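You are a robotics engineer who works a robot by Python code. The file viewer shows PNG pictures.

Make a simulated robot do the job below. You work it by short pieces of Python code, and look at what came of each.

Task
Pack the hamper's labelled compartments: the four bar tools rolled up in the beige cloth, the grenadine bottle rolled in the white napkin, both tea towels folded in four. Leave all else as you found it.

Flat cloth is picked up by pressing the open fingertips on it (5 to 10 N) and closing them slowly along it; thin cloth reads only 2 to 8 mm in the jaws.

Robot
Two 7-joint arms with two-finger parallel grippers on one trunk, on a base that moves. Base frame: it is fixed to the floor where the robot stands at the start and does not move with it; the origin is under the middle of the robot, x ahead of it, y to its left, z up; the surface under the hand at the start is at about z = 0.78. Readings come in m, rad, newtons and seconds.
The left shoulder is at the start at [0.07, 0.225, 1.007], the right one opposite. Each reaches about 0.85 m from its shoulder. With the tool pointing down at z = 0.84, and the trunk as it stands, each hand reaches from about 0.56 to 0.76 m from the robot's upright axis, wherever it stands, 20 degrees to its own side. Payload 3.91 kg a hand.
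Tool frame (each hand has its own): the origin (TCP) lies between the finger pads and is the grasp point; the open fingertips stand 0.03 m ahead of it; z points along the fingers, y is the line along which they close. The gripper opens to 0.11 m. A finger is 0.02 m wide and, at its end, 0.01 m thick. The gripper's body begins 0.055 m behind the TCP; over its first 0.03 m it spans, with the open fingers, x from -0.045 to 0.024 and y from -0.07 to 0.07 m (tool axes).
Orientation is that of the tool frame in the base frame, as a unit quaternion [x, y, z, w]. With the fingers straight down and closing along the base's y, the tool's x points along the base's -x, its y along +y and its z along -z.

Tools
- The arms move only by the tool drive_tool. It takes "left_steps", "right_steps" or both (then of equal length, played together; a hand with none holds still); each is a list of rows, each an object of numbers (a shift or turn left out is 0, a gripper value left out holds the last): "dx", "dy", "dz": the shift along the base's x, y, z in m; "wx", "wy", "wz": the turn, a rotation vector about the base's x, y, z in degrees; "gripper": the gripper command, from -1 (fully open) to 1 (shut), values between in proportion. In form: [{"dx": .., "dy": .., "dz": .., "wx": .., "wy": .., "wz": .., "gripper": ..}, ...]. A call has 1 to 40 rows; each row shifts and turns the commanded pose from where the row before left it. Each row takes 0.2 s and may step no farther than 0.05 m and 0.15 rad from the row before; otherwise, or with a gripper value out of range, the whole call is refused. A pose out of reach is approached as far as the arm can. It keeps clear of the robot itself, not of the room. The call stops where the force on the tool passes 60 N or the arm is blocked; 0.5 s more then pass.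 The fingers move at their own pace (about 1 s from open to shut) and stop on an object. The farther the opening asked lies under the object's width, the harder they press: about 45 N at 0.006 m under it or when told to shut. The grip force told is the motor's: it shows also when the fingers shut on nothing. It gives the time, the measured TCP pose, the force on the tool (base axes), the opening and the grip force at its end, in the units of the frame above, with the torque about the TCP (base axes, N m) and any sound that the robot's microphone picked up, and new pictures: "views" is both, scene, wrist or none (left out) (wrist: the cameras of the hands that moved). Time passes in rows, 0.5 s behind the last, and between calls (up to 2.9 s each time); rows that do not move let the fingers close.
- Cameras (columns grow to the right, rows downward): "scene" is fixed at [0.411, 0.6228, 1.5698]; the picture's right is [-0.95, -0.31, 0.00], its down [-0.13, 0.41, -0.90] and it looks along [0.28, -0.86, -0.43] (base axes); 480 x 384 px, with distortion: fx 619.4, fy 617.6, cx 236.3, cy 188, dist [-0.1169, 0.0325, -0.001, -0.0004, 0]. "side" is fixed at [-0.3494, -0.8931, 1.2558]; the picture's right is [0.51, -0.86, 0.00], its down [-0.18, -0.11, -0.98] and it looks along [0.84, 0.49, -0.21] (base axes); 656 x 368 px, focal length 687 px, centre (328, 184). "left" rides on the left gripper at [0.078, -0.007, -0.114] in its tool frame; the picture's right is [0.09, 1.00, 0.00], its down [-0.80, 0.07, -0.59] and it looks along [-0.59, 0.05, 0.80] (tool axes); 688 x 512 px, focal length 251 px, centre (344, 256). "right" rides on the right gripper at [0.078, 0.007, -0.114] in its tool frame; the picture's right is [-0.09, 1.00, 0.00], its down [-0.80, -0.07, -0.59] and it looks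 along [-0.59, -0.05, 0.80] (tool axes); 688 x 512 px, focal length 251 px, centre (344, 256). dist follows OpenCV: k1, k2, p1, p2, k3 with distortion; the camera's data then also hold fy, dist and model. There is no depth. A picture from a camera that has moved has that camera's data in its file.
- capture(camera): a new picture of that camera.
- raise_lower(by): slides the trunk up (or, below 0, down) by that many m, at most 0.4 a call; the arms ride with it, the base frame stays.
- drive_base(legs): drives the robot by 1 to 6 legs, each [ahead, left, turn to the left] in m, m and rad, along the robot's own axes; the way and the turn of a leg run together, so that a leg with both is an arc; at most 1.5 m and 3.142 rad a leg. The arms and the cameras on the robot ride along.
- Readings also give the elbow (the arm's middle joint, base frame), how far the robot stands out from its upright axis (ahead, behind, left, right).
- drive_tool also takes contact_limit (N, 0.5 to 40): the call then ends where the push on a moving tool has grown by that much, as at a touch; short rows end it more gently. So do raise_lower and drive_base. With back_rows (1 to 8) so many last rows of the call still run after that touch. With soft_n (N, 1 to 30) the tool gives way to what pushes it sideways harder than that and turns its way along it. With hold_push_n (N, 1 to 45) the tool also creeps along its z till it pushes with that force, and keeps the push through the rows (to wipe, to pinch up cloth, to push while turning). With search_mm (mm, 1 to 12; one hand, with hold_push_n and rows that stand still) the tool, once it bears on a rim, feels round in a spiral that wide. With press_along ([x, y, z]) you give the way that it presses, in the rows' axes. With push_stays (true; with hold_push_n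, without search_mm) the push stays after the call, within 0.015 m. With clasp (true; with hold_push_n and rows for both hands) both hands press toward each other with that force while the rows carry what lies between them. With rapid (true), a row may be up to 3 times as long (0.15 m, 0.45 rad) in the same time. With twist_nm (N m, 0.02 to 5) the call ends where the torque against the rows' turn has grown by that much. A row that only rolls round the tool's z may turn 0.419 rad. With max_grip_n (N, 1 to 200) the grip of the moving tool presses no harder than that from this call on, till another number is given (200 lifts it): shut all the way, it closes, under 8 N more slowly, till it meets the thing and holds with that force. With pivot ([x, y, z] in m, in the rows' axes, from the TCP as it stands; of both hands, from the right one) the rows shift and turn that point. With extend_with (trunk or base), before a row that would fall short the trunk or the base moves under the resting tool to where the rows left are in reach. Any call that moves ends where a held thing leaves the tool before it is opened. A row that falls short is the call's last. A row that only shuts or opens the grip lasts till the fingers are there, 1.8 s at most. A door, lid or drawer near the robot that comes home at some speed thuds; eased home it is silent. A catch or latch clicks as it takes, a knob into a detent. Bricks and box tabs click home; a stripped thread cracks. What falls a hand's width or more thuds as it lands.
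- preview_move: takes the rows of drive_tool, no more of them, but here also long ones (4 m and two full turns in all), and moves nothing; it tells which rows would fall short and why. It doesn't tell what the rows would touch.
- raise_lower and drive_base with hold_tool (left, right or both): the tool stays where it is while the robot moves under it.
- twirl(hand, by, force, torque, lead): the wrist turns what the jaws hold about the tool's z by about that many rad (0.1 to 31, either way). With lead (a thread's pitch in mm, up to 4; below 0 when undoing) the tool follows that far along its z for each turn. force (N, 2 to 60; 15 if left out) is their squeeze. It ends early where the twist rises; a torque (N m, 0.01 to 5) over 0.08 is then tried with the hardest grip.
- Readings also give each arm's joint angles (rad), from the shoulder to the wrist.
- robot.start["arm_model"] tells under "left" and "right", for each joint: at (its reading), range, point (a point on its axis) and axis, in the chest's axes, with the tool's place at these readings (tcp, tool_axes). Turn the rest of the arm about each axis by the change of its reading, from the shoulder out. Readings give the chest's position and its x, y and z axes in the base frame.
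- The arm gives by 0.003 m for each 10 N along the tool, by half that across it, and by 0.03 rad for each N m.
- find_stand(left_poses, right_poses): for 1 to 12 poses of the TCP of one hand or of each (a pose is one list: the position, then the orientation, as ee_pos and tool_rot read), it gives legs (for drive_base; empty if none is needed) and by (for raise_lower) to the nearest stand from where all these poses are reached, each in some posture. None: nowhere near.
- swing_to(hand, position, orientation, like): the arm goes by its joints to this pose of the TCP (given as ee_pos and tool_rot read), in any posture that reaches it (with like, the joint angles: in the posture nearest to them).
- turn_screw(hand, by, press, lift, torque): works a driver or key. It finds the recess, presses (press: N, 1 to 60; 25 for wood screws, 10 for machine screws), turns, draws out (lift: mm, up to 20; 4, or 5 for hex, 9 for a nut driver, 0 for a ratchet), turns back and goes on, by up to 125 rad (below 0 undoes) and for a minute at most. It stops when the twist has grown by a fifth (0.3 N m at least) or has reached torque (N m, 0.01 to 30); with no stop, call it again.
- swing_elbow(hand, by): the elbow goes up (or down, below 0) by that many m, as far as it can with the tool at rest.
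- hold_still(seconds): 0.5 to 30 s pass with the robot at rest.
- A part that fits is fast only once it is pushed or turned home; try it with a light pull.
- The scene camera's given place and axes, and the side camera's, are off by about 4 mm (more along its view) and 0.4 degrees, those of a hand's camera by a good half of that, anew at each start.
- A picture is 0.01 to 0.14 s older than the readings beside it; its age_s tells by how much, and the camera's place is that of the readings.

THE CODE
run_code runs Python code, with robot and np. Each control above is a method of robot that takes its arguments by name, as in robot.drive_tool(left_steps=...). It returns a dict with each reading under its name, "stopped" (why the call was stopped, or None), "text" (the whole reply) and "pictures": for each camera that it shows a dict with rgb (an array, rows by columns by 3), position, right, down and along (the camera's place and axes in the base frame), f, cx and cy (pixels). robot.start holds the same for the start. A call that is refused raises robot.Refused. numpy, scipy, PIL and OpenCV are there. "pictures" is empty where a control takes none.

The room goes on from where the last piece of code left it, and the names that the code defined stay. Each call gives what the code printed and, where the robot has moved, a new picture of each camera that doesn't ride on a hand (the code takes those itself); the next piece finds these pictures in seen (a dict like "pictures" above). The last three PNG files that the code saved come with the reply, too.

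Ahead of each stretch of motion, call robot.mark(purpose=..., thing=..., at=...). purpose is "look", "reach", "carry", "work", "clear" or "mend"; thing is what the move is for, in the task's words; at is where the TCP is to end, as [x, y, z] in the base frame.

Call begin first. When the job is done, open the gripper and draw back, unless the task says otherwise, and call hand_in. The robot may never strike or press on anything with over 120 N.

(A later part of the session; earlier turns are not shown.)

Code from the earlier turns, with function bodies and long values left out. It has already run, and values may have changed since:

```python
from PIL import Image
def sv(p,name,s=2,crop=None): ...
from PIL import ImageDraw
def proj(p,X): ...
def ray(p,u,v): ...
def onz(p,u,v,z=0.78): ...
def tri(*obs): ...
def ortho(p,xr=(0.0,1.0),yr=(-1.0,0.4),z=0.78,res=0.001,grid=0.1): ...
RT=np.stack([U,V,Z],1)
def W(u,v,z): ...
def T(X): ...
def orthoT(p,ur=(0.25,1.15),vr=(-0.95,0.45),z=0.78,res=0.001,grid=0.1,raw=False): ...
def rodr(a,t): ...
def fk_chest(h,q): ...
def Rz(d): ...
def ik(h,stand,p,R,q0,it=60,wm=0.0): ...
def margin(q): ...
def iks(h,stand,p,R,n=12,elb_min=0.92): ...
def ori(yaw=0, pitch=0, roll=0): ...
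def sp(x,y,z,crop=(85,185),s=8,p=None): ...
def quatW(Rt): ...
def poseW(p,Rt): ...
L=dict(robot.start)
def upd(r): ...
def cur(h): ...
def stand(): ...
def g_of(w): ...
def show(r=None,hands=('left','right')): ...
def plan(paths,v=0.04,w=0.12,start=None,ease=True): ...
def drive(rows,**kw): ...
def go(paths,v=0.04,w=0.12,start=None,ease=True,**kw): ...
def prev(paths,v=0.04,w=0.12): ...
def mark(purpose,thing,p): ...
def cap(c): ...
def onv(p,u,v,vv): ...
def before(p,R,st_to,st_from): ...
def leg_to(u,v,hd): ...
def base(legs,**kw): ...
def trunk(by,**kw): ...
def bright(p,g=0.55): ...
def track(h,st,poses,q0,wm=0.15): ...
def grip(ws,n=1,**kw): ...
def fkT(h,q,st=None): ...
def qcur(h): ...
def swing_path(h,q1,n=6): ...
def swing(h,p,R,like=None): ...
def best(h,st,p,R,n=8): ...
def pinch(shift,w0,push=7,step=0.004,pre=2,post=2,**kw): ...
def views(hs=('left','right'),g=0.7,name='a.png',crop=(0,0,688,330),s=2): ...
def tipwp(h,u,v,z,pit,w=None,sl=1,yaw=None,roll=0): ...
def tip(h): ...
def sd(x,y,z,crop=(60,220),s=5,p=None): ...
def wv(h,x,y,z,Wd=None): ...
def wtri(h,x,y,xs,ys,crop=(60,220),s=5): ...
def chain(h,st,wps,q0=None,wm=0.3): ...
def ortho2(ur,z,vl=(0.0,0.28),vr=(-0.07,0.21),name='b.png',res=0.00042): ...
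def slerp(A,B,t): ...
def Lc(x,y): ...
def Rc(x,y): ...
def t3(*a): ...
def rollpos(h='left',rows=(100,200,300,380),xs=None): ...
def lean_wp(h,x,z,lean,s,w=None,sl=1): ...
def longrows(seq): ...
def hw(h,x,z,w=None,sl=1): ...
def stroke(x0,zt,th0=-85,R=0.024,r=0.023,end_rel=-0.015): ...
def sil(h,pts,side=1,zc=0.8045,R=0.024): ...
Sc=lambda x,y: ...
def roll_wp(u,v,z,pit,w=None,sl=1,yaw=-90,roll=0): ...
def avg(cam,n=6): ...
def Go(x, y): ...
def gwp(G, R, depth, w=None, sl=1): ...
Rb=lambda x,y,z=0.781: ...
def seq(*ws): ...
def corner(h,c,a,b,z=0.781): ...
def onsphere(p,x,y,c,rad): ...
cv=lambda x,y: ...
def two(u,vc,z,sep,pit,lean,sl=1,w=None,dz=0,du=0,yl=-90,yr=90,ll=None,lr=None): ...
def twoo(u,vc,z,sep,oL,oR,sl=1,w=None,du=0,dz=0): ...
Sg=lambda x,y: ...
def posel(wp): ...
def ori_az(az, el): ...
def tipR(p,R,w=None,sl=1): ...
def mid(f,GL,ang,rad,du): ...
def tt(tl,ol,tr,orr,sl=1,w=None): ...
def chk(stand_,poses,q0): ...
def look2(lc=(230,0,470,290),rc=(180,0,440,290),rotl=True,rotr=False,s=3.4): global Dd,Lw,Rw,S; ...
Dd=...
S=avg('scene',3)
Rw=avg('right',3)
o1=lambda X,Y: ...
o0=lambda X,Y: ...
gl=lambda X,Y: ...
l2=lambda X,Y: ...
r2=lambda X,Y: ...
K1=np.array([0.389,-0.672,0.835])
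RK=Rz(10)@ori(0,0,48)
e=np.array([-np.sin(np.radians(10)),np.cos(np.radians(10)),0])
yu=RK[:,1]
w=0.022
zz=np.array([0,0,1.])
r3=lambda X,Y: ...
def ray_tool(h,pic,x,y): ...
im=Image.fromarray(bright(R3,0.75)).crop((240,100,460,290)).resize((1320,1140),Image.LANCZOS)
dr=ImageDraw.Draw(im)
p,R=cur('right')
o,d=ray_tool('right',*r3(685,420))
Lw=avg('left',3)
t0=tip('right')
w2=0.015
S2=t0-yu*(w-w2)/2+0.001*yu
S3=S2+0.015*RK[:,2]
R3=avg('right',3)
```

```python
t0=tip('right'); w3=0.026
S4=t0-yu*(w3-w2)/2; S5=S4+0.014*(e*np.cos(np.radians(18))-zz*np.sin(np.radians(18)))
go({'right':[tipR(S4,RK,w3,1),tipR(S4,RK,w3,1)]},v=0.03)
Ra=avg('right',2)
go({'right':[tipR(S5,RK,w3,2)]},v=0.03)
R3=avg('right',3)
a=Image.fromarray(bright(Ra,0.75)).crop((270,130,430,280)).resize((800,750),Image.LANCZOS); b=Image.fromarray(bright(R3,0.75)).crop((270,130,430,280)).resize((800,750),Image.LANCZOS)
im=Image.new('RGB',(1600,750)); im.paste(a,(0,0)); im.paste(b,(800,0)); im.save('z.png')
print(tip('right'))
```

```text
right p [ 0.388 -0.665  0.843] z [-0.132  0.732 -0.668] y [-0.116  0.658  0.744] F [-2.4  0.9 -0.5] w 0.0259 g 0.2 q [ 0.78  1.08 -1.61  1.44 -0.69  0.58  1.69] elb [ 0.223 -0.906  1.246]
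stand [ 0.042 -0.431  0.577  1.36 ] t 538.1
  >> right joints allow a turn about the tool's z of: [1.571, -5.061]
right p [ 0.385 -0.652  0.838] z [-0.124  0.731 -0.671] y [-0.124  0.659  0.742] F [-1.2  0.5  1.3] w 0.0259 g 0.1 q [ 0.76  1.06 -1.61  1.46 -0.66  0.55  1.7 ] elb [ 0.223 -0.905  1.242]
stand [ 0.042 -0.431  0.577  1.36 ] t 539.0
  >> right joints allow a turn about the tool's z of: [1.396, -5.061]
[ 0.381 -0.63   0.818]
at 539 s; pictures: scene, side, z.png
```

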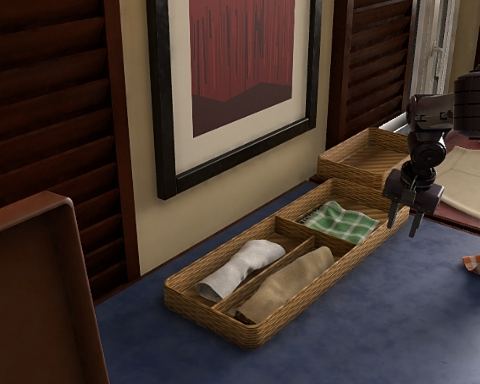

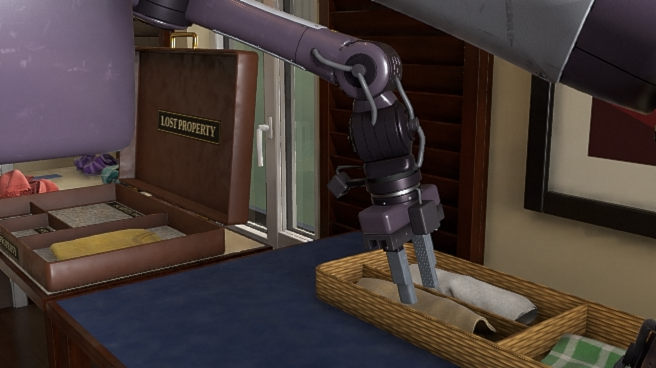

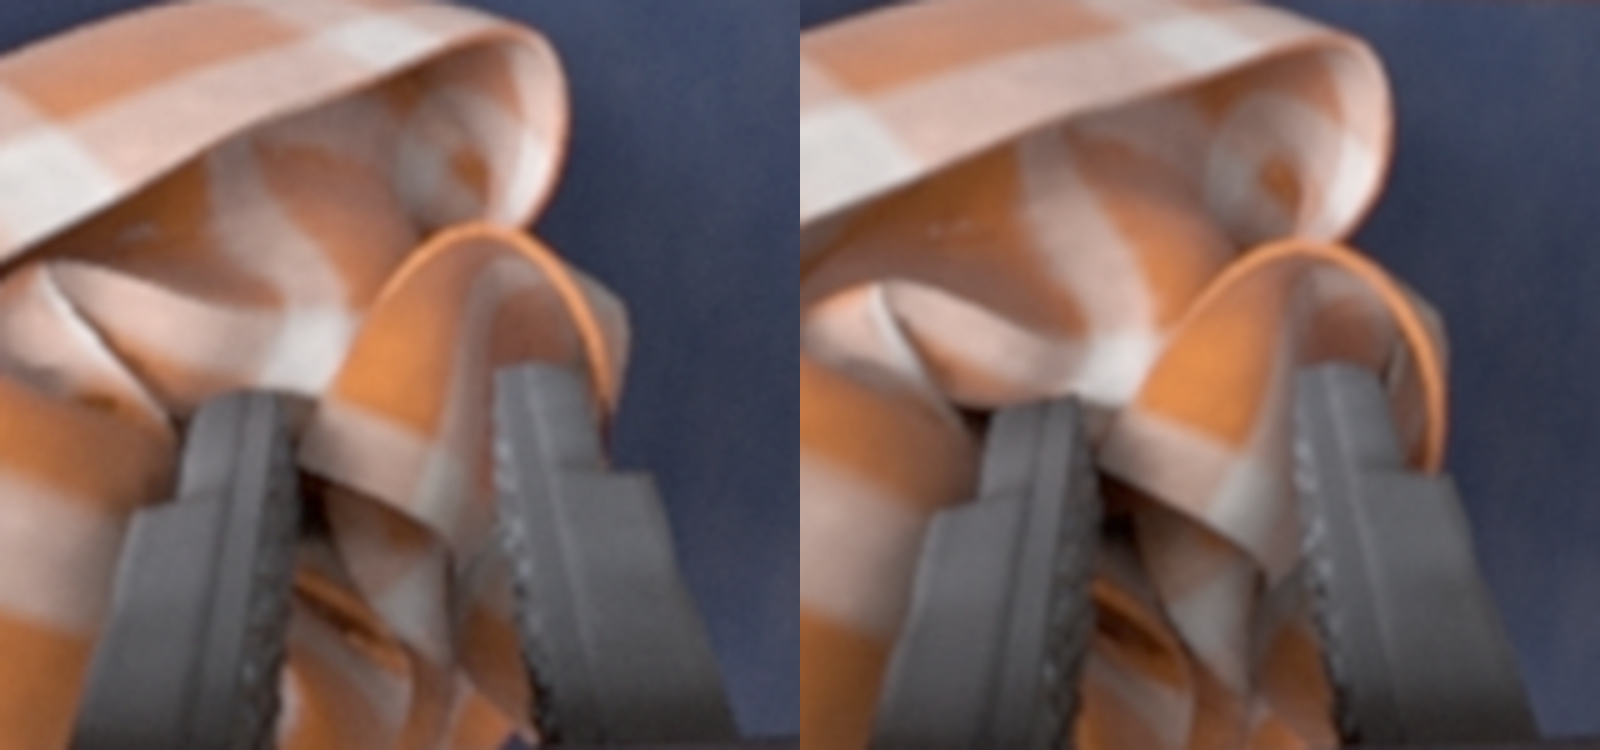

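```python
d=RT@(0.003*RK[:,2]-0.002*yu)
rows=[{'dx':float(d[0]/2),'dy':float(d[1]/2),'dz':float(d[2]/2),'gripper':g_of(0.014)},{'dx':float(d[0]/2),'dy':float(d[1]/2),'dz':float(d[2]/2),'gripper':1.0},{'dx':0.0},{'dx':0.0},{'dx':0.0}]
r=drive({'right':rows}); show(r,('right',))
R3=avg('right',3)
Image.fromarray(bright(R3,0.75)).crop((270,130,430,280)).resize((960,900),Image.LANCZOS).save('z.png')
```

```text
right p [ 0.384 -0.651  0.835] z [-0.118  0.734 -0.669] y [-0.118  0.658  0.743] F [-1.6  0.1  1.4] w 0.0018 g 44.8 q [ 0.75  1.06 -1.6   1.45 -0.65  0.55  1.7 ] elb [ 0.223 -0.904  1.239]
stand [ 0.042 -0.431  0.577  1.36 ] t 540.2
  >> right joints allow a turn about the tool's z of: [1.571, -5.061]
at 540 s; pictures: scene, side, z.png
```

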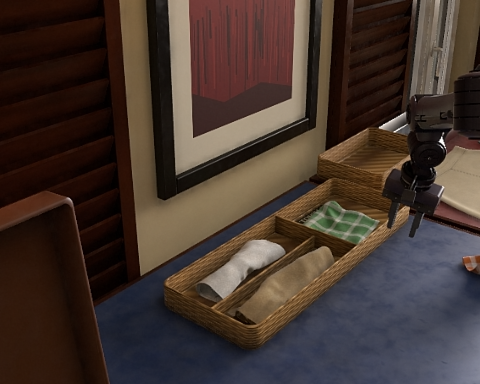

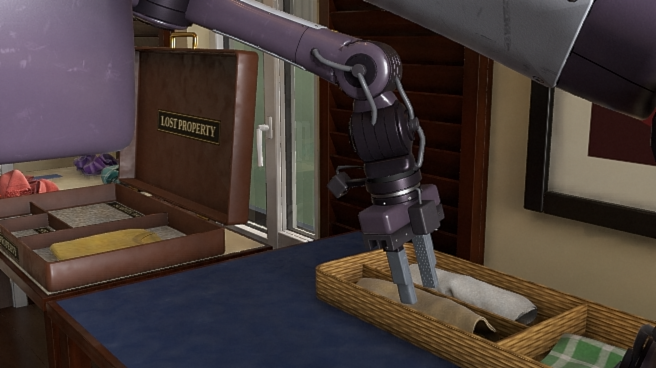

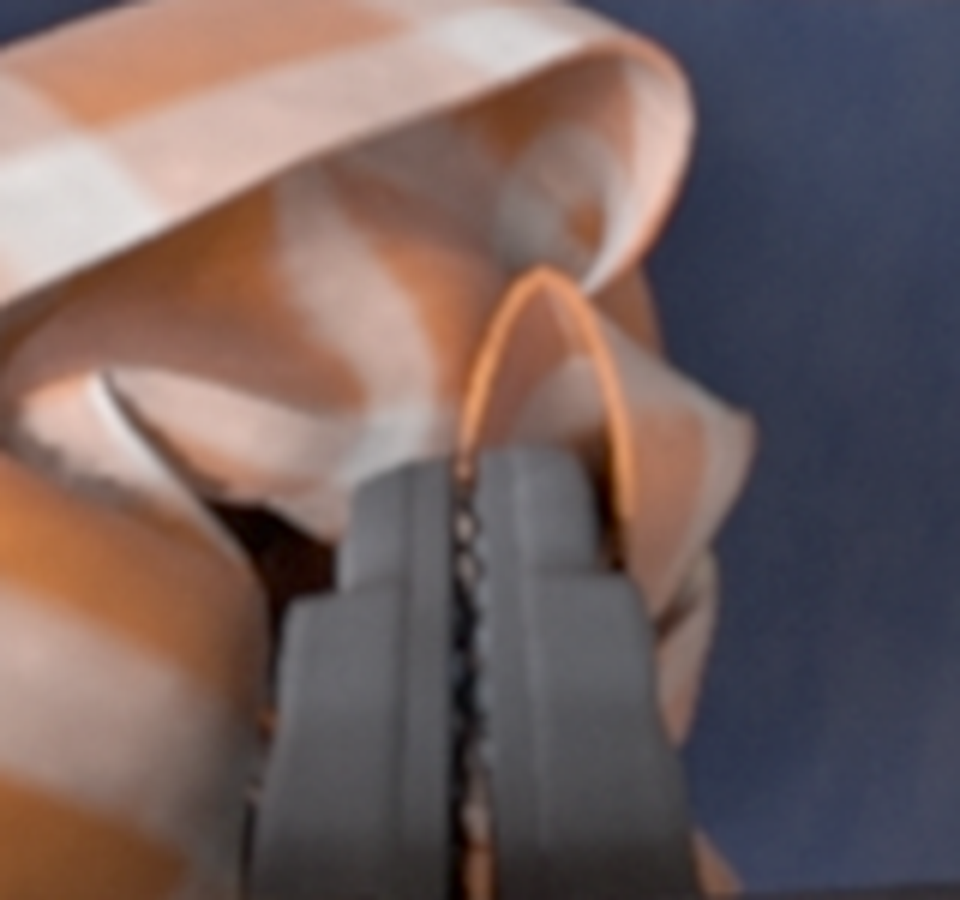

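```python
RR=Rz(-45)@ori(85,31,12); Rr0=cur('right')[1]; Rl0=cur('left')[1]; RLg=ori_az(-22,3)
P32={'right':[tipR((0.40,-0.635,0.90),slerp(Rr0,RR,0.12),None,1.3),tipR((0.47,-0.61,1.04),slerp(Rr0,RR,0.5),None,1.2),tipR((0.585,-0.57,1.20),RR,None,1.2)],
     'left':[tipR((0.56,-0.35,0.94),slerp(Rl0,RLg,0.2),0.04),tipR((0.48,-0.36,0.95),slerp(Rl0,RLg,0.6),0.04),tipR((0.44,-0.44,0.95),RLg,0.04)]}
r=prev(P32)
if 'fall short' not in r['text']:
    mark('work','orange tea towel',(0.57,-0.565,1.225))
    go(P32)
    lp,rp=look2(lc=(200,0,470,290),rc=(280,0,540,290))
    sv(S,'s.png',4,crop=(320,40,480,320)); sv(Dd,'d.png',3,crop=(330,0,656,368))
```

```text
rows 18
every row is in reach
right p [ 0.571 -0.563  1.225] z [ 0.487 -0.246 -0.838] y [-0.465  0.739 -0.487] F [-1.5  2.1 -0.8] w 0.0018 g 45.3 q [ 2.25  0.4  -2.06  1.89 -1.37 -0.03  2.34] elb [ 0.336 -0.751  1.531]
left p [ 0.412 -0.428  0.952] z [ 0.927 -0.371 -0.056] y [0.371 0.928 0.003] F [-4.6 -0.3 -2. ] w 0.0388 g 0.0 q [ 0.31  0.5  -1.79  1.66  1.28 -0.14  0.49] elb [ 0.183 -0.077  1.099]
stand [ 0.041 -0.429  0.577  1.36 ] t 544.8
  >> left joints allow a turn about the tool's z of: [3.491, -3.316] | right joints allow a turn about the tool's z of: [0.698, -5.411]
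at 545 s; pictures: scene, side, z.png, s.png, d.png
```

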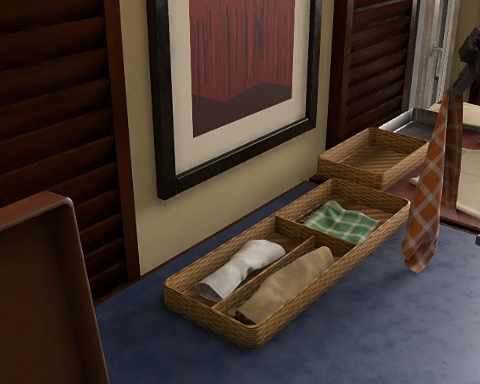

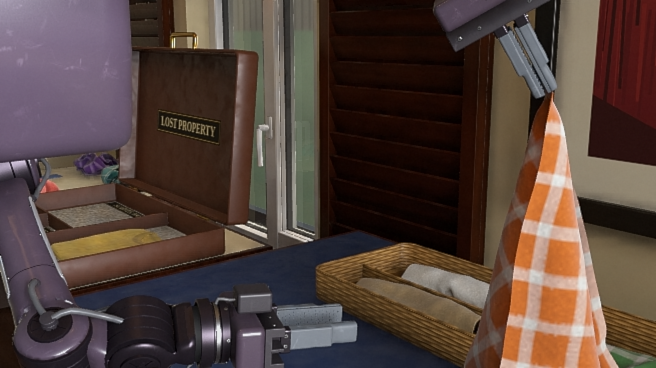

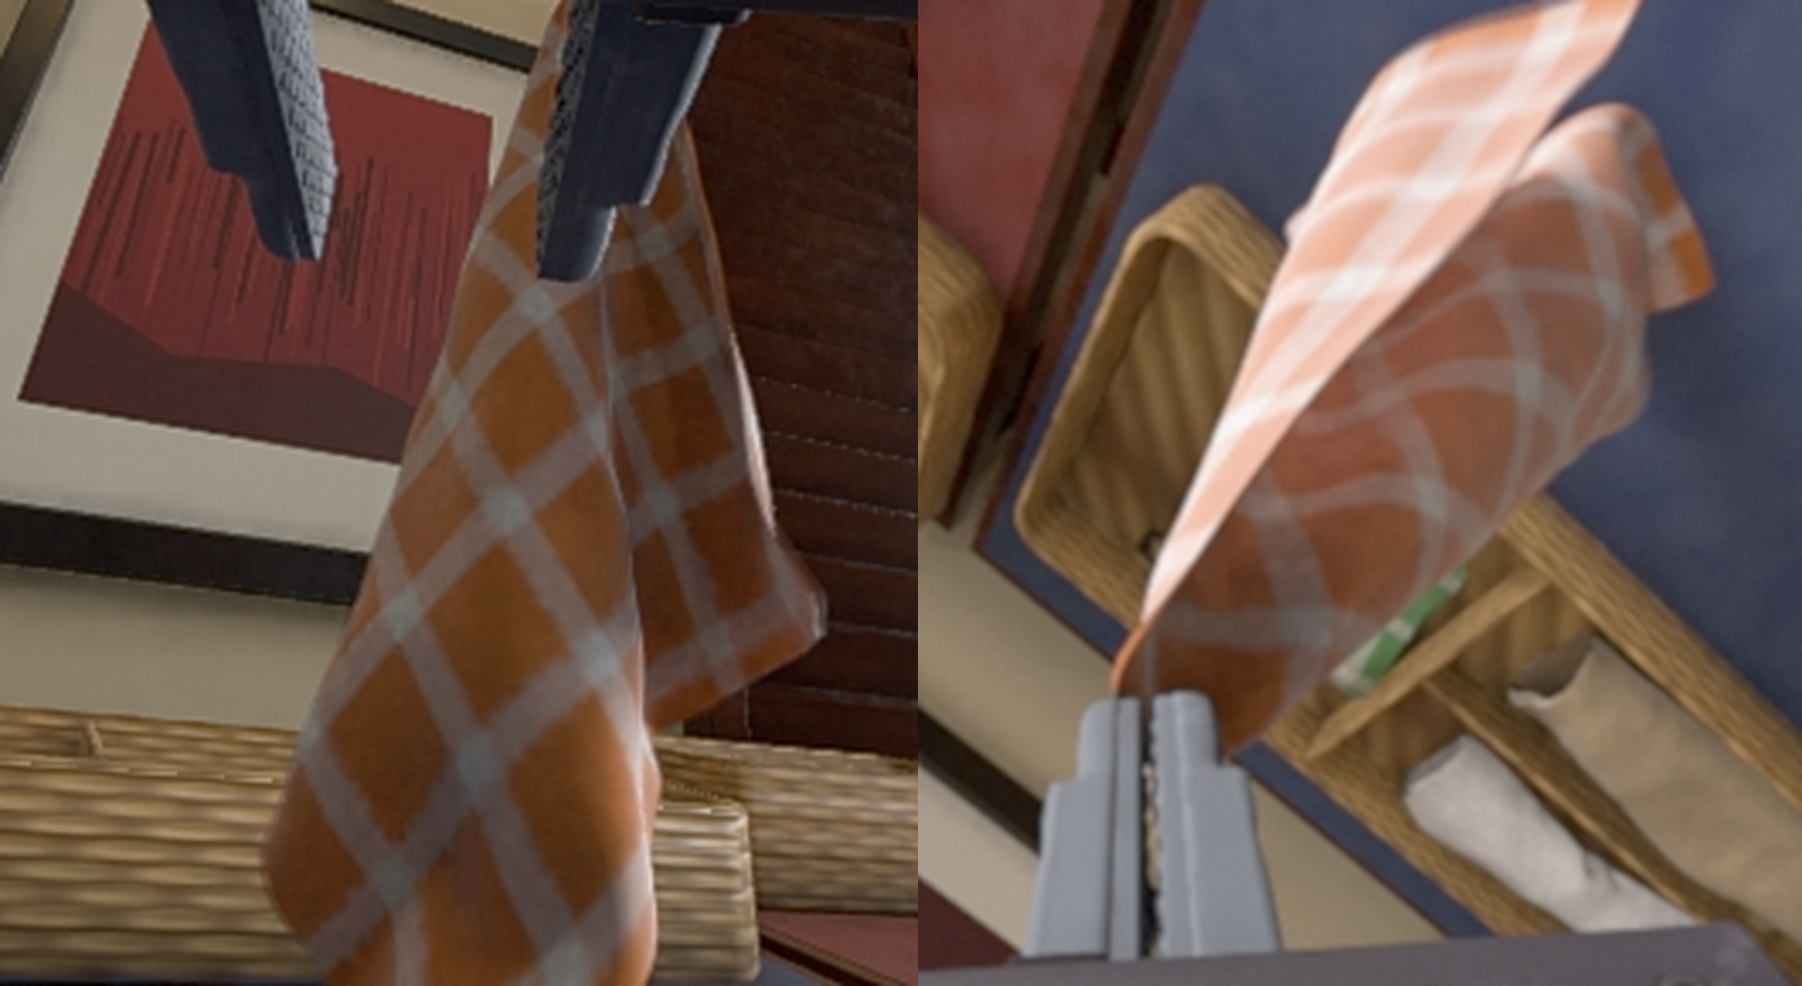

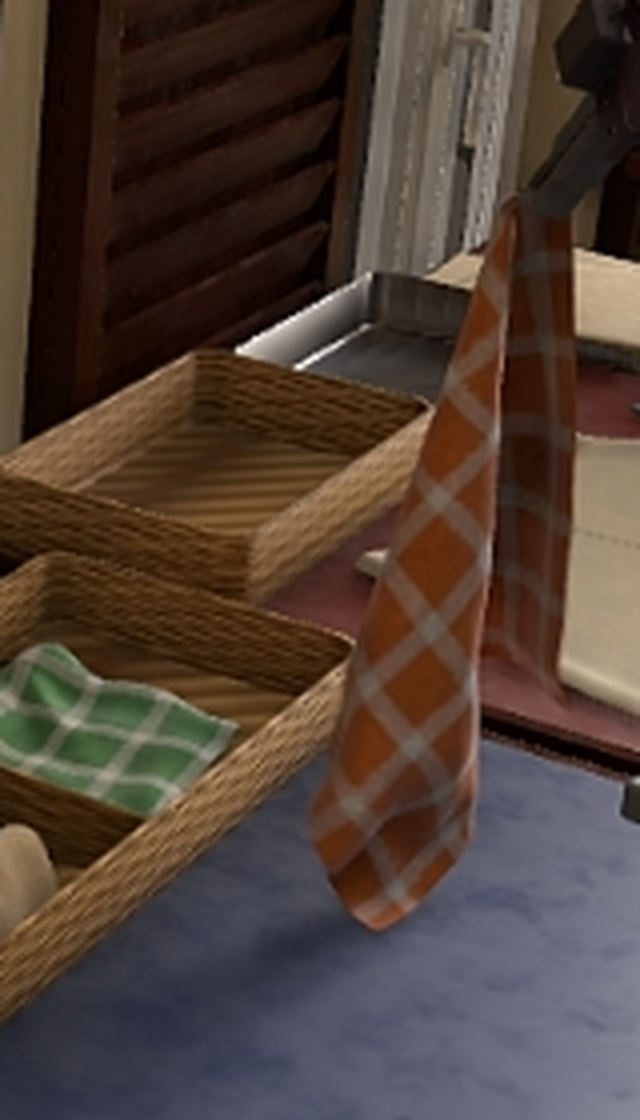

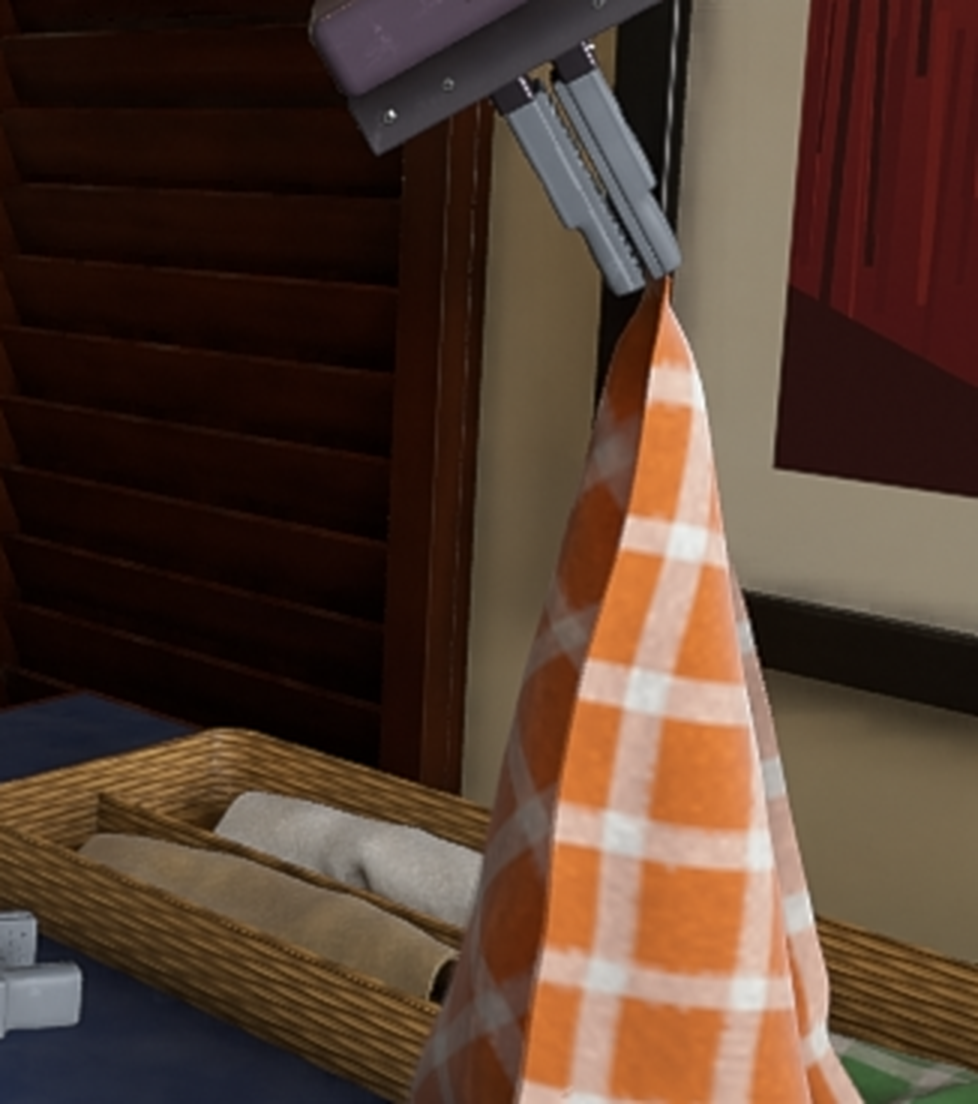

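```python
g0=tip('right'); print(g0)
b=t3(lp(826,625),(S,320+566/4,40+710/4)); print('b',b,np.linalg.norm(b[0]-g0))
print('b bottom inner',t3(lp(655,730),(S,320+490/4,40+650/4)))
print('low',t3(rp(1714,287),(S,320+378/4,40+930/4)))
a=Image.fromarray(bright(Lw,0.7)).rotate(180).crop((200,200,560,512)).resize((1080,936),Image.LANCZOS); a.save('l.png')
Image.fromarray(bright(Rw,0.8)).crop((300,0,600,260)).resize((1200,1040),Image.LANCZOS).save('r.png')
sv(Dd,'d.png',5,crop=(440,200,656,368))
```

```text
[ 0.585 -0.57   1.199]
b (array([ 0.54 , -0.606,  0.898]), array([0.009, 0.009])) 0.30689426620256105
b bottom inner (array([ 0.609, -0.613,  0.889]), array([0.02, 0.02]))
low (array([ 0.594, -0.475,  0.784]), array([0., 0.]))
at 545 s; pictures: l.png, r.png, d.png
```

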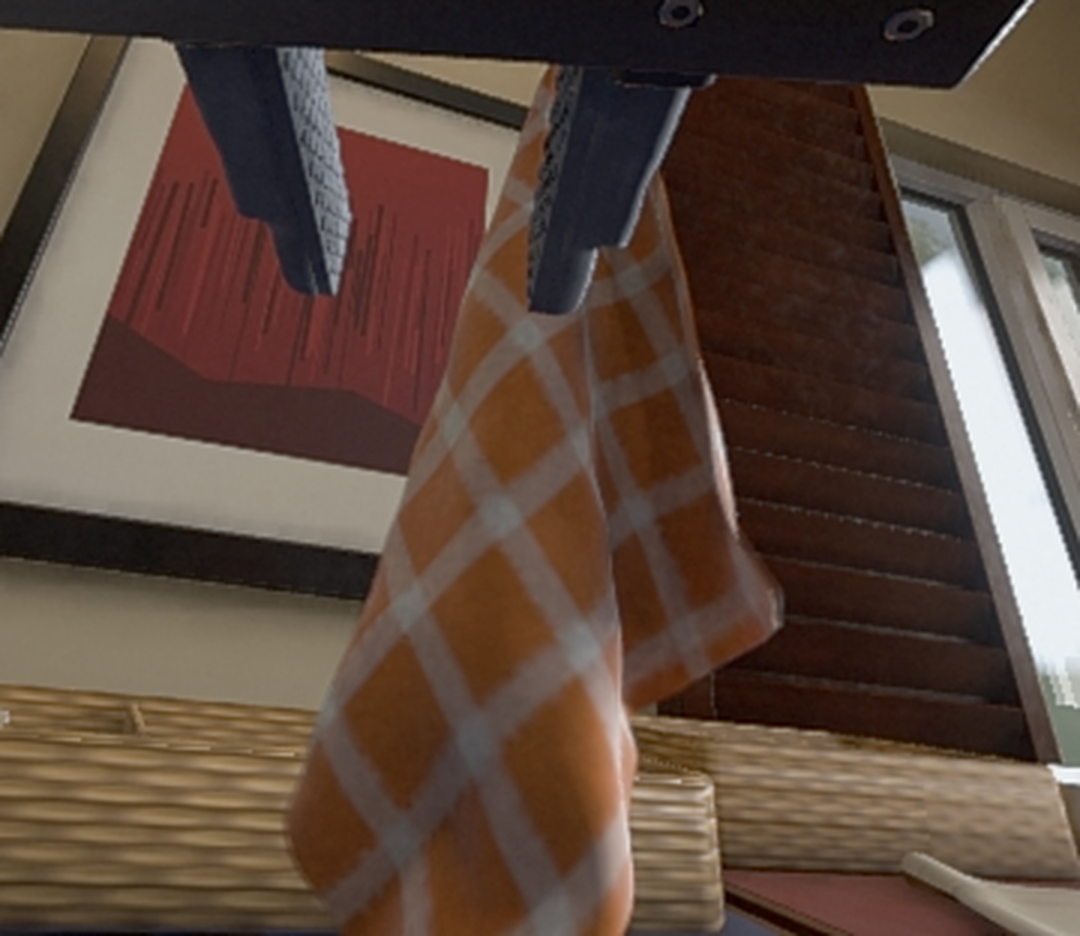

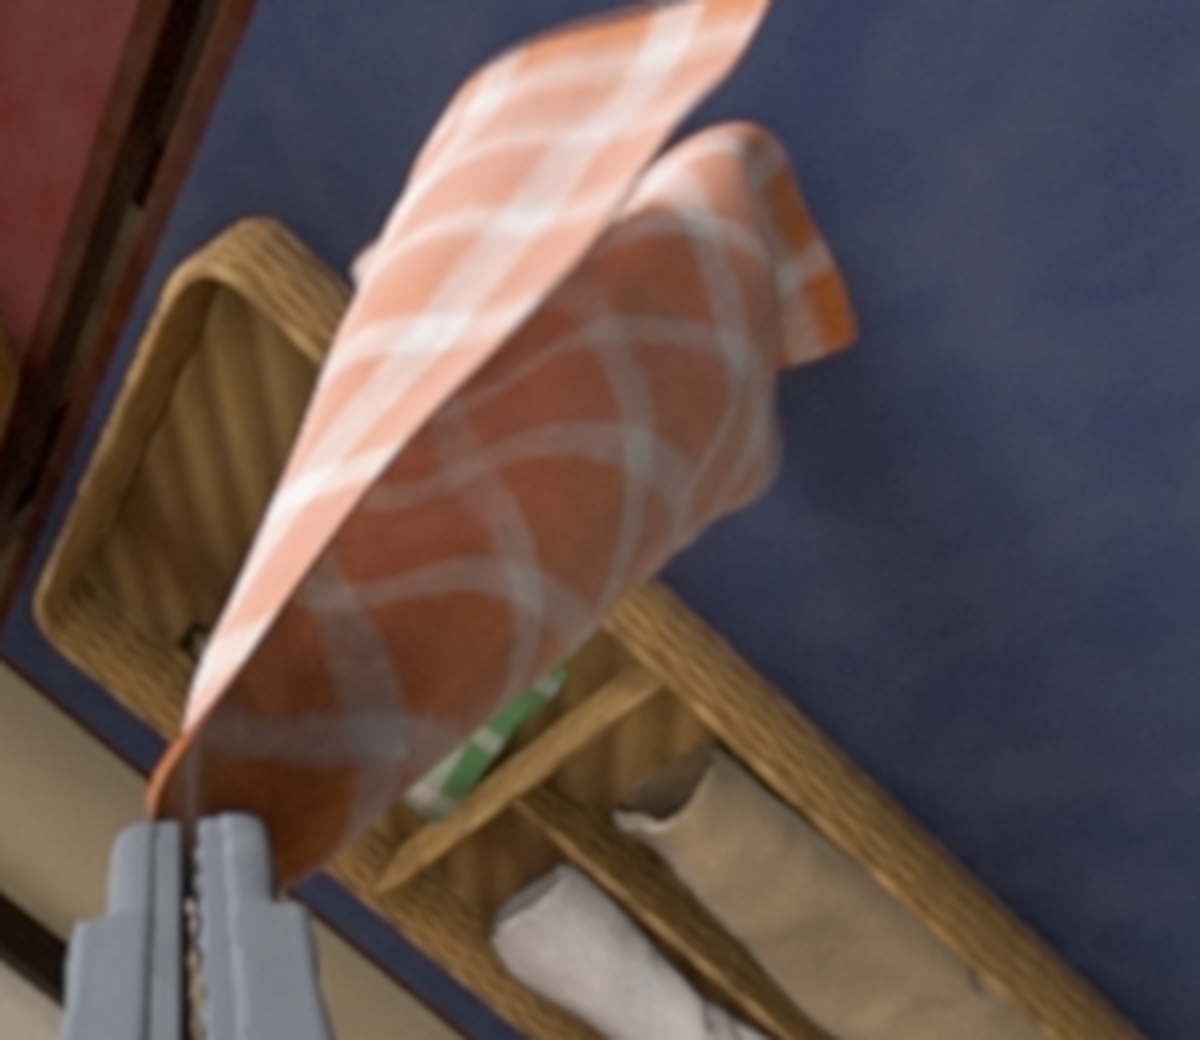

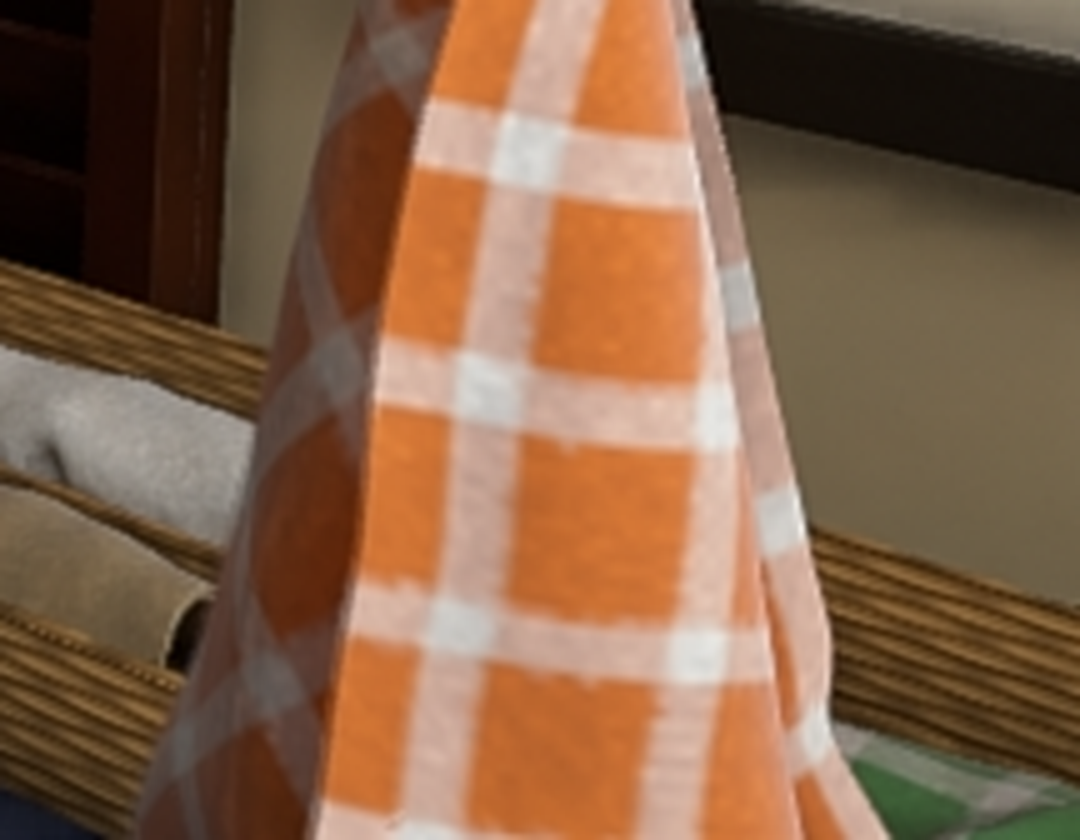

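```python
st=stand(); qr=np.array(L['right_joint angles']); ql=np.array(L['left_joint angles'])
for (u,v,z) in [(0.52,-0.55,1.15),(0.56,-0.55,1.15),(0.72,-0.55,0.96),(0.56,-0.55,0.80)]:
  for pit,roll in [(25,20),(25,45),(15,60),(35,35)]:
    q=qr.copy(); best=None
    for yaw in range(40,-100,-10):
        w_=tipwp('right',u,v,z,pit,yaw=yaw,roll=roll); q2,e_,pts=ik('right',st,w_[0],w_[1],q,it=80)
        if e_<1e-3: q=q2; best=(yaw,q.round(2),pts[3].round(2))
        elif best: break
    print((u,v,z),pit,roll,best)
```

```text
(0.52, -0.55, 1.15) 25 20 (-10, array([ 1.65,  1.06, -1.51,  2.21, -1.18, -0.16,  2.97]), array([ 0.28, -0.9 ,  1.38]))
(0.52, -0.55, 1.15) 25 45 (-30, array([ 0.41,  1.03, -0.26,  2.18, -1.15, -0.09,  2.97]), array([ 0.19, -0.91,  1.22]))
(0.52, -0.55, 1.15) 15 60 (-40, array([ 0.31,  0.88, -0.11,  1.97, -1.25,  0.19,  2.97]), array([ 0.19, -0.88,  1.18]))
(0.52, -0.55, 1.15) 35 35 (-30, array([ 0.35,  0.76, -0.12,  2.3 , -1.43, -0.51,  2.97]), array([ 0.21, -0.85,  1.16]))
(0.56, -0.55, 1.15) 25 20 (-20, array([ 1.18,  0.89, -0.95,  2.02, -1.44, -0.3 ,  2.97]), array([ 0.3 , -0.87,  1.3 ]))
(0.56, -0.55, 1.15) 25 45 (-30, array([ 0.71,  1.1 , -0.61,  2.04, -1.01, -0.03,  2.97]), array([ 0.22, -0.91,  1.26]))
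(0.56, -0.55, 1.15) 15 60 (-40, array([ 0.53,  0.95, -0.38,  1.82, -1.13,  0.27,  2.97]), array([ 0.22, -0.89,  1.22]))
(0.56, -0.55, 1.15) 35 35 (-30, array([ 0.6 ,  0.97, -0.46,  2.17, -1.16, -0.4 ,  2.97]), array([ 0.23, -0.89,  1.23]))
(0.72, -0.55, 0.96) 25 20 (-90, array([ 0.71,  0.29, -0.38,  1.07, -1.02, -0.79,  2.97]), array([ 0.31, -0.73,  1.15]))
(0.72, -0.55, 0.96) 25 45 (-90, array([ 0.7 ,  0.34, -0.28,  0.89, -1.09, -0.3 ,  2.97]), array([ 0.31, -0.74,  1.16]))
(0.72, -0.55, 0.96) 15 60 (-70, array([ 1.13,  0.33, -1.34,  0.32, -0.91,  0.84,  2.97]), array([ 0.38, -0.73,  1.24]))
(0.72, -0.55, 0.96) 35 35 (-90, array([ 0.52,  0.37, -0.33,  1.23, -0.83, -0.49,  2.97]), array([ 0.27, -0.75,  1.13]))
(0.56, -0.55, 0.8) 25 20 (-90, array([ 0.24,  0.55, -0.68,  1.43, -0.56, -0.57,  2.97]), array([ 0.19, -0.8 ,  1.11]))
(0.56, -0.55, 0.8) 25 45 (-90, array([ 0.2 ,  0.53, -0.53,  1.22, -0.7 , -0.02,  2.97]), array([ 0.18, -0.79,  1.11]))
(0.56, -0.55, 0.8) 15 60 (-90, array([ 0.52,  0.5 , -0.82,  0.73, -0.9 ,  0.5 ,  2.97]), array([ 0.26, -0.78,  1.13]))
(0.56, -0.55, 0.8) 35 35 (-90, array([ 0.11,  0.6 , -0.68,  1.42, -0.33, -0.21,  2.97]), array([ 0.16, -0.81,  1.11]))
at 545 s; pictures: none, as the robot has not moved
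```

```python
mark('work','orange tea towel',(0.57,-0.55,1.30))
trunk(0.07)
z0=tip('right')[2]
P33={'right':[tipwp('right',0.585,-0.57+0.02*f,z0,30,None,yaw=38+242*f,roll=-14+22*f) for f in (0.25,0.5,0.75,1.0)]}
pl,Rl=cur('left')
P33['left']=[tipR(tip('left')*(1-f)+f*np.array([0.46,-0.42,0.975]),slerp(Rl,ori_az(-35,3),f),0.036) for f in (0.25,0.5,0.75,1.0)]
r=prev(P33,w=0.14)
if 'fall short' not in r['text']:
    go(P33,w=0.14)
    lp,rp=look2(lc=(200,0,470,290),rc=(140,0,420,290))
    sv(S,'s.png',4,crop=(320,10,480,290)); sv(Dd,'d.png',3,crop=(330,0,656,368))
```

```text
left p [ 0.412 -0.428  1.021] z [ 0.927 -0.372 -0.055] y [0.373 0.928 0.002] F [-3.8 -0.9 -1.8] w 0.0388 g 0.1 q [ 0.31  0.5  -1.78  1.66  1.28 -0.13  0.49] elb [ 0.182 -0.077  1.169]
right p [ 0.571 -0.563  1.294] z [ 0.488 -0.243 -0.839] y [-0.467  0.739 -0.485] F [-2.9  1.1  0. ] w 0.0018 g 45.3 q [ 2.25  0.4  -2.06  1.89 -1.37 -0.03  2.34] elb [ 0.336 -0.751  1.601]
stand [ 0.041 -0.429  0.577  1.43 ] t 546.4
rows 32
every row is in reach
right p [ 0.57  -0.555  1.295] z [ 0.495  0.122 -0.86 ] y [0.856 0.101 0.507] F [-2.6  0.8 -1.4] w 0.0018 g 45.2 q [ 2.39  0.65 -2.22  2.03 -0.94  0.04 -1.92] elb [ 0.289 -0.821  1.602]
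left p [ 0.435 -0.403  0.978] z [ 0.817 -0.575 -0.051] y [ 0.575  0.818 -0.004] F [-4.4 -2.  -0.6] w 0.0357 g 0.1 q [ 0.39  0.61 -1.78  1.53  1.04  0.07  0.75] elb [ 0.197 -0.047  1.191]
stand [ 0.041 -0.429  0.577  1.43 ] t 553.3
  >> left joints allow a turn about the tool's z of: [4.014, -3.316] | right joints allow a turn about the tool's z of: [5.061, -1.222]
at 553 s; pictures: scene, side, z.png, s.png, d.png
```

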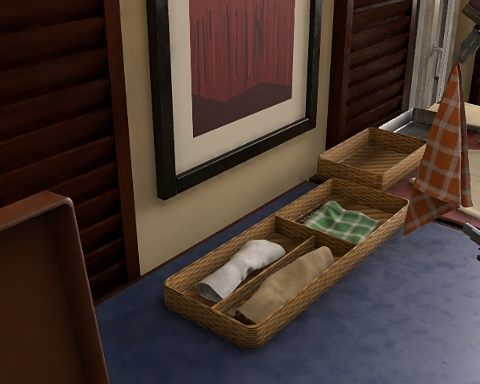

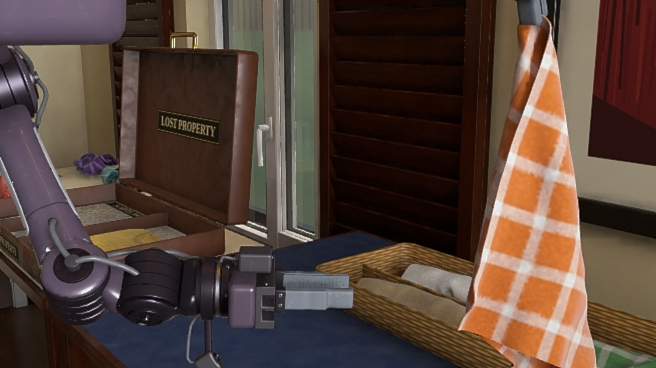

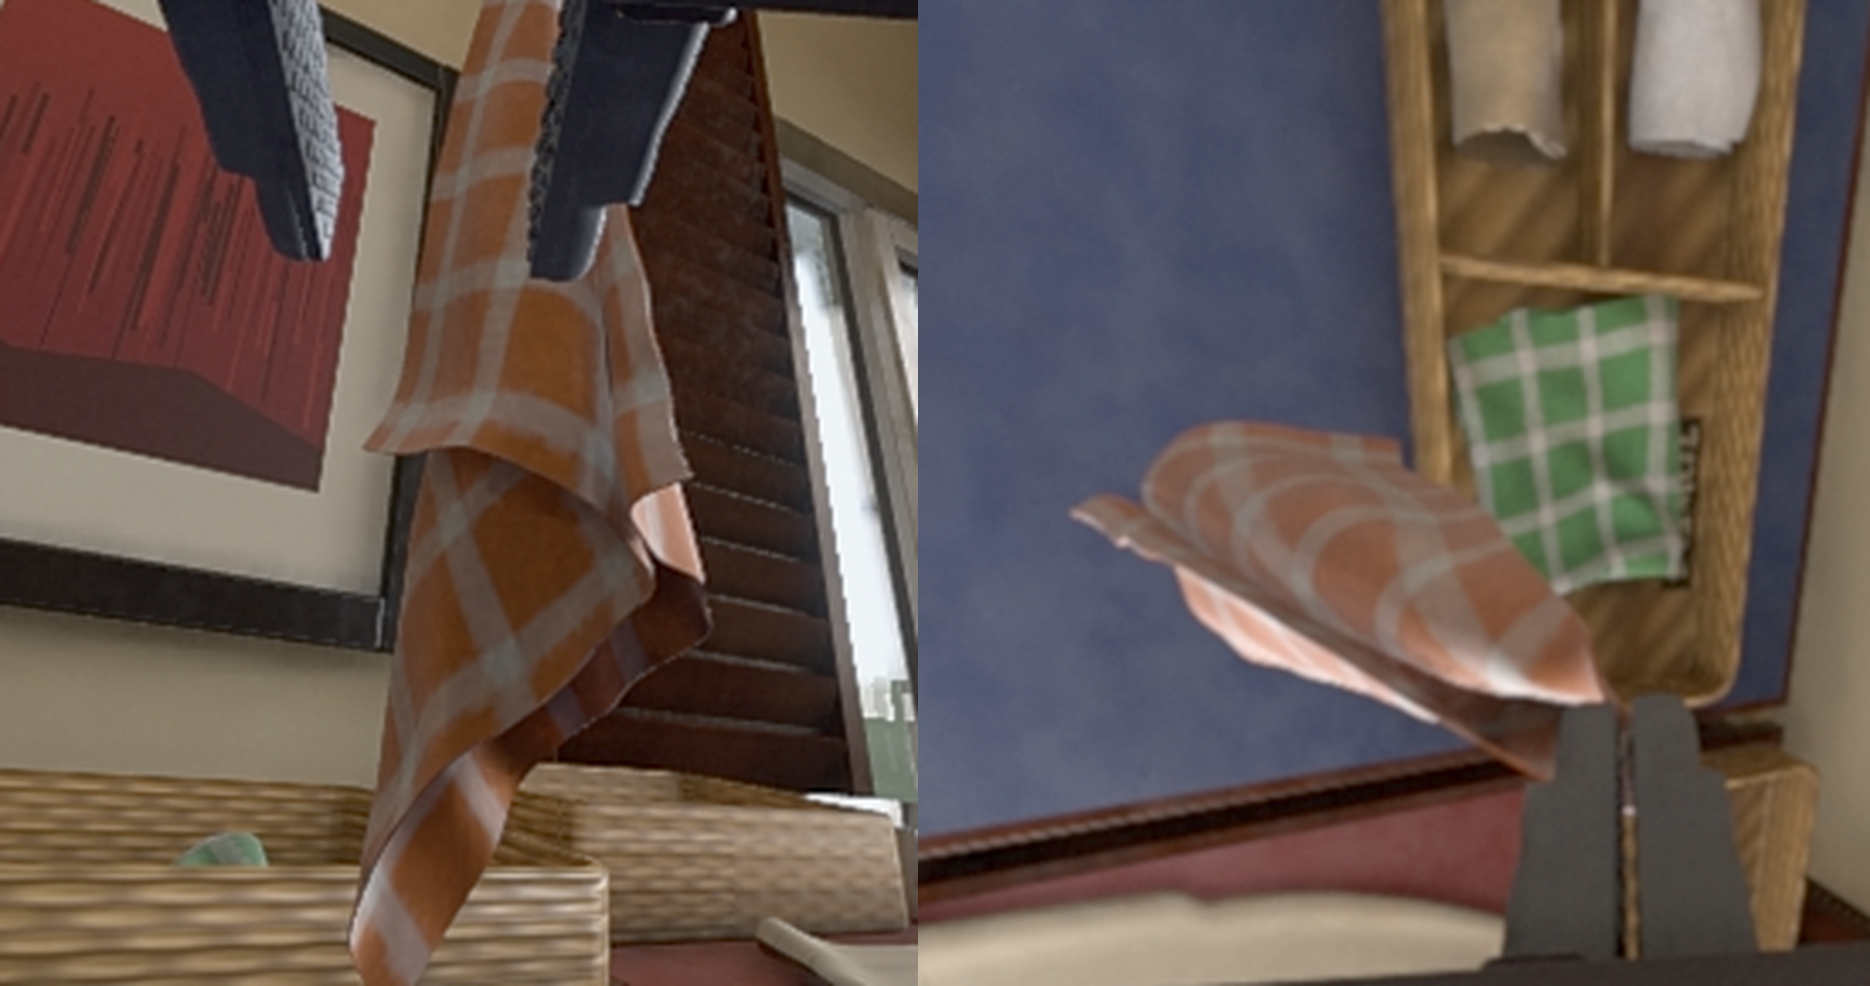

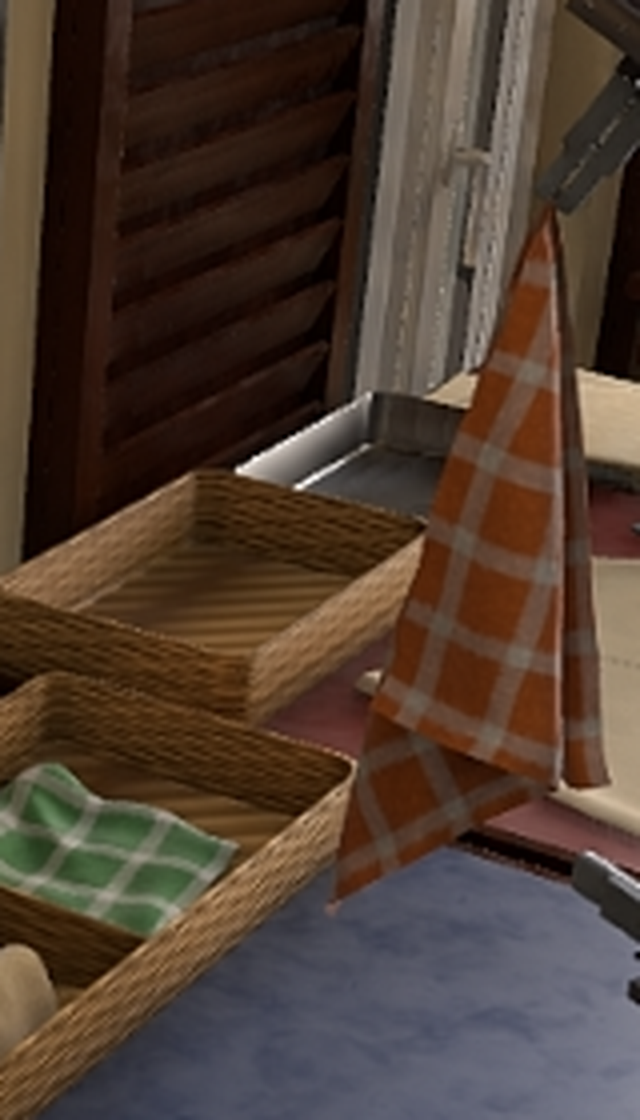

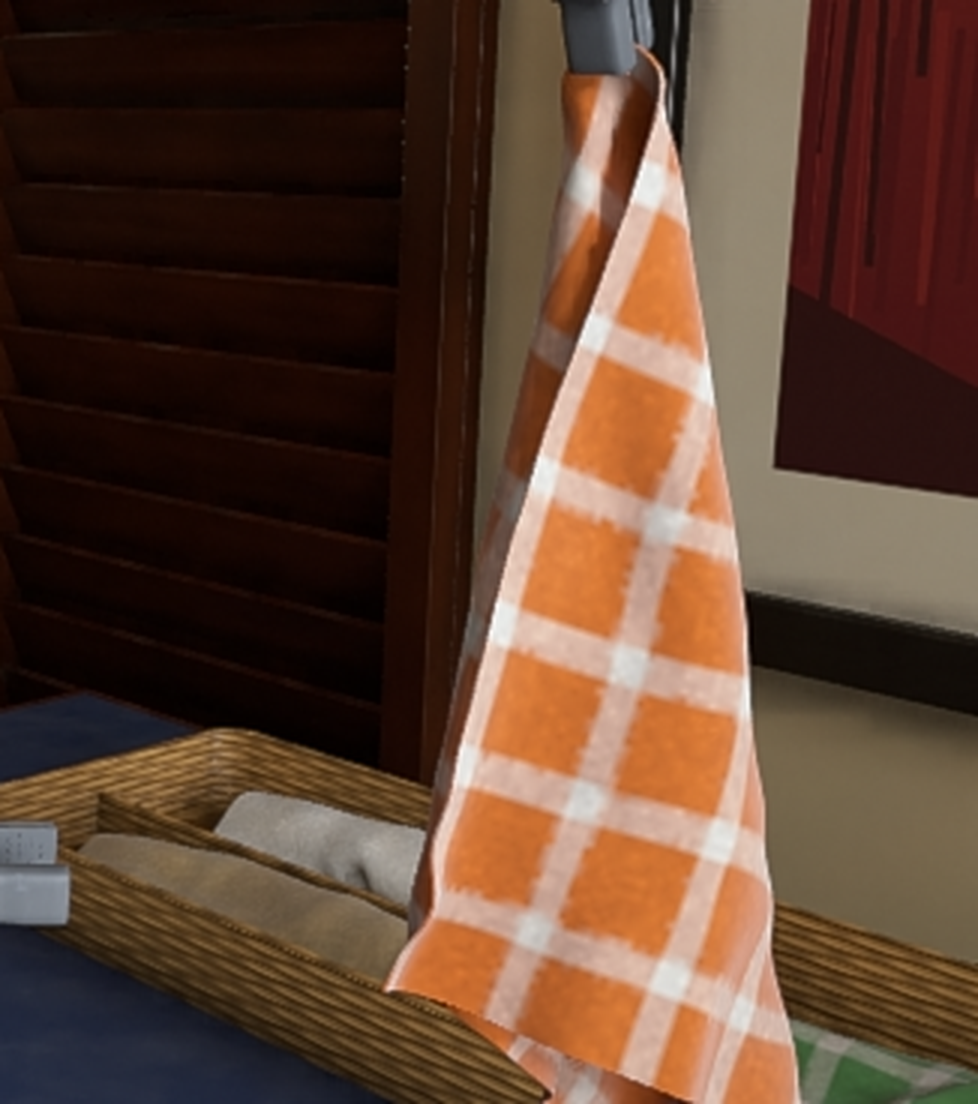

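```python
g0=tip('right'); print(g0)
a_=t3(lp(693,476),rp(1070,515)); print('a',a_,np.linalg.norm(a_[0]-g0), t3(lp(693,476),rp(1070,515),(Dd,330+387/3,990/3)))
print('a stripe',t3(lp(672,395),rp(1118,545)),t3(lp(672,395),(Dd,330+432/3,905/3)))
print('a bottom1',t3(lp(632,503),(Dd,330+492/3,1020/3)))
b_=t3(lp(363,447),(S,320+372/4,10+708/4)); print('b',b_,np.linalg.norm(b_[0]-g0),t3(lp(363,447),rp(1400,440)))
print('bulge',t3(lp(655,580),(S,320+553/4,10+788/4)))
print('low',t3(lp(365,985),(S,320+332/4,10+912/4)))
Image.fromarray(bright(Lw,0.65)).crop((240,80,380,230)).resize((980,1050),Image.LANCZOS).rotate(180).save('l.png')
Image.fromarray(bright(Rw,0.75)).crop((170,110,310,220)).resize((1120,880),Image.LANCZOS).save('r.png')
```

```text
[ 0.585 -0.551  1.269]
a (array([ 0.504, -0.541,  0.96 ]), array([0.002, 0.002])) 0.3193489487752041 (array([ 0.502, -0.539,  0.959]), array([0.002, 0.004, 0.003]))
a stripe (array([ 0.518, -0.55 ,  0.987]), array([0.002, 0.002])) (array([ 0.512, -0.546,  0.987]), array([0.002, 0.002]))
a bottom1 (array([ 0.533, -0.555,  0.951]), array([0.007, 0.007]))
b (array([ 0.639, -0.513,  0.978]), array([0.002, 0.002])) 0.29823038242505673 (array([ 0.642, -0.514,  0.981]), array([0.001, 0.001]))
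bulge (array([ 0.544, -0.566,  0.937]), array([0.004, 0.004]))
low (array([ 0.662, -0.552,  0.82 ]), array([0.003, 0.003]))
at 553 s; pictures: l.png, r.png
```

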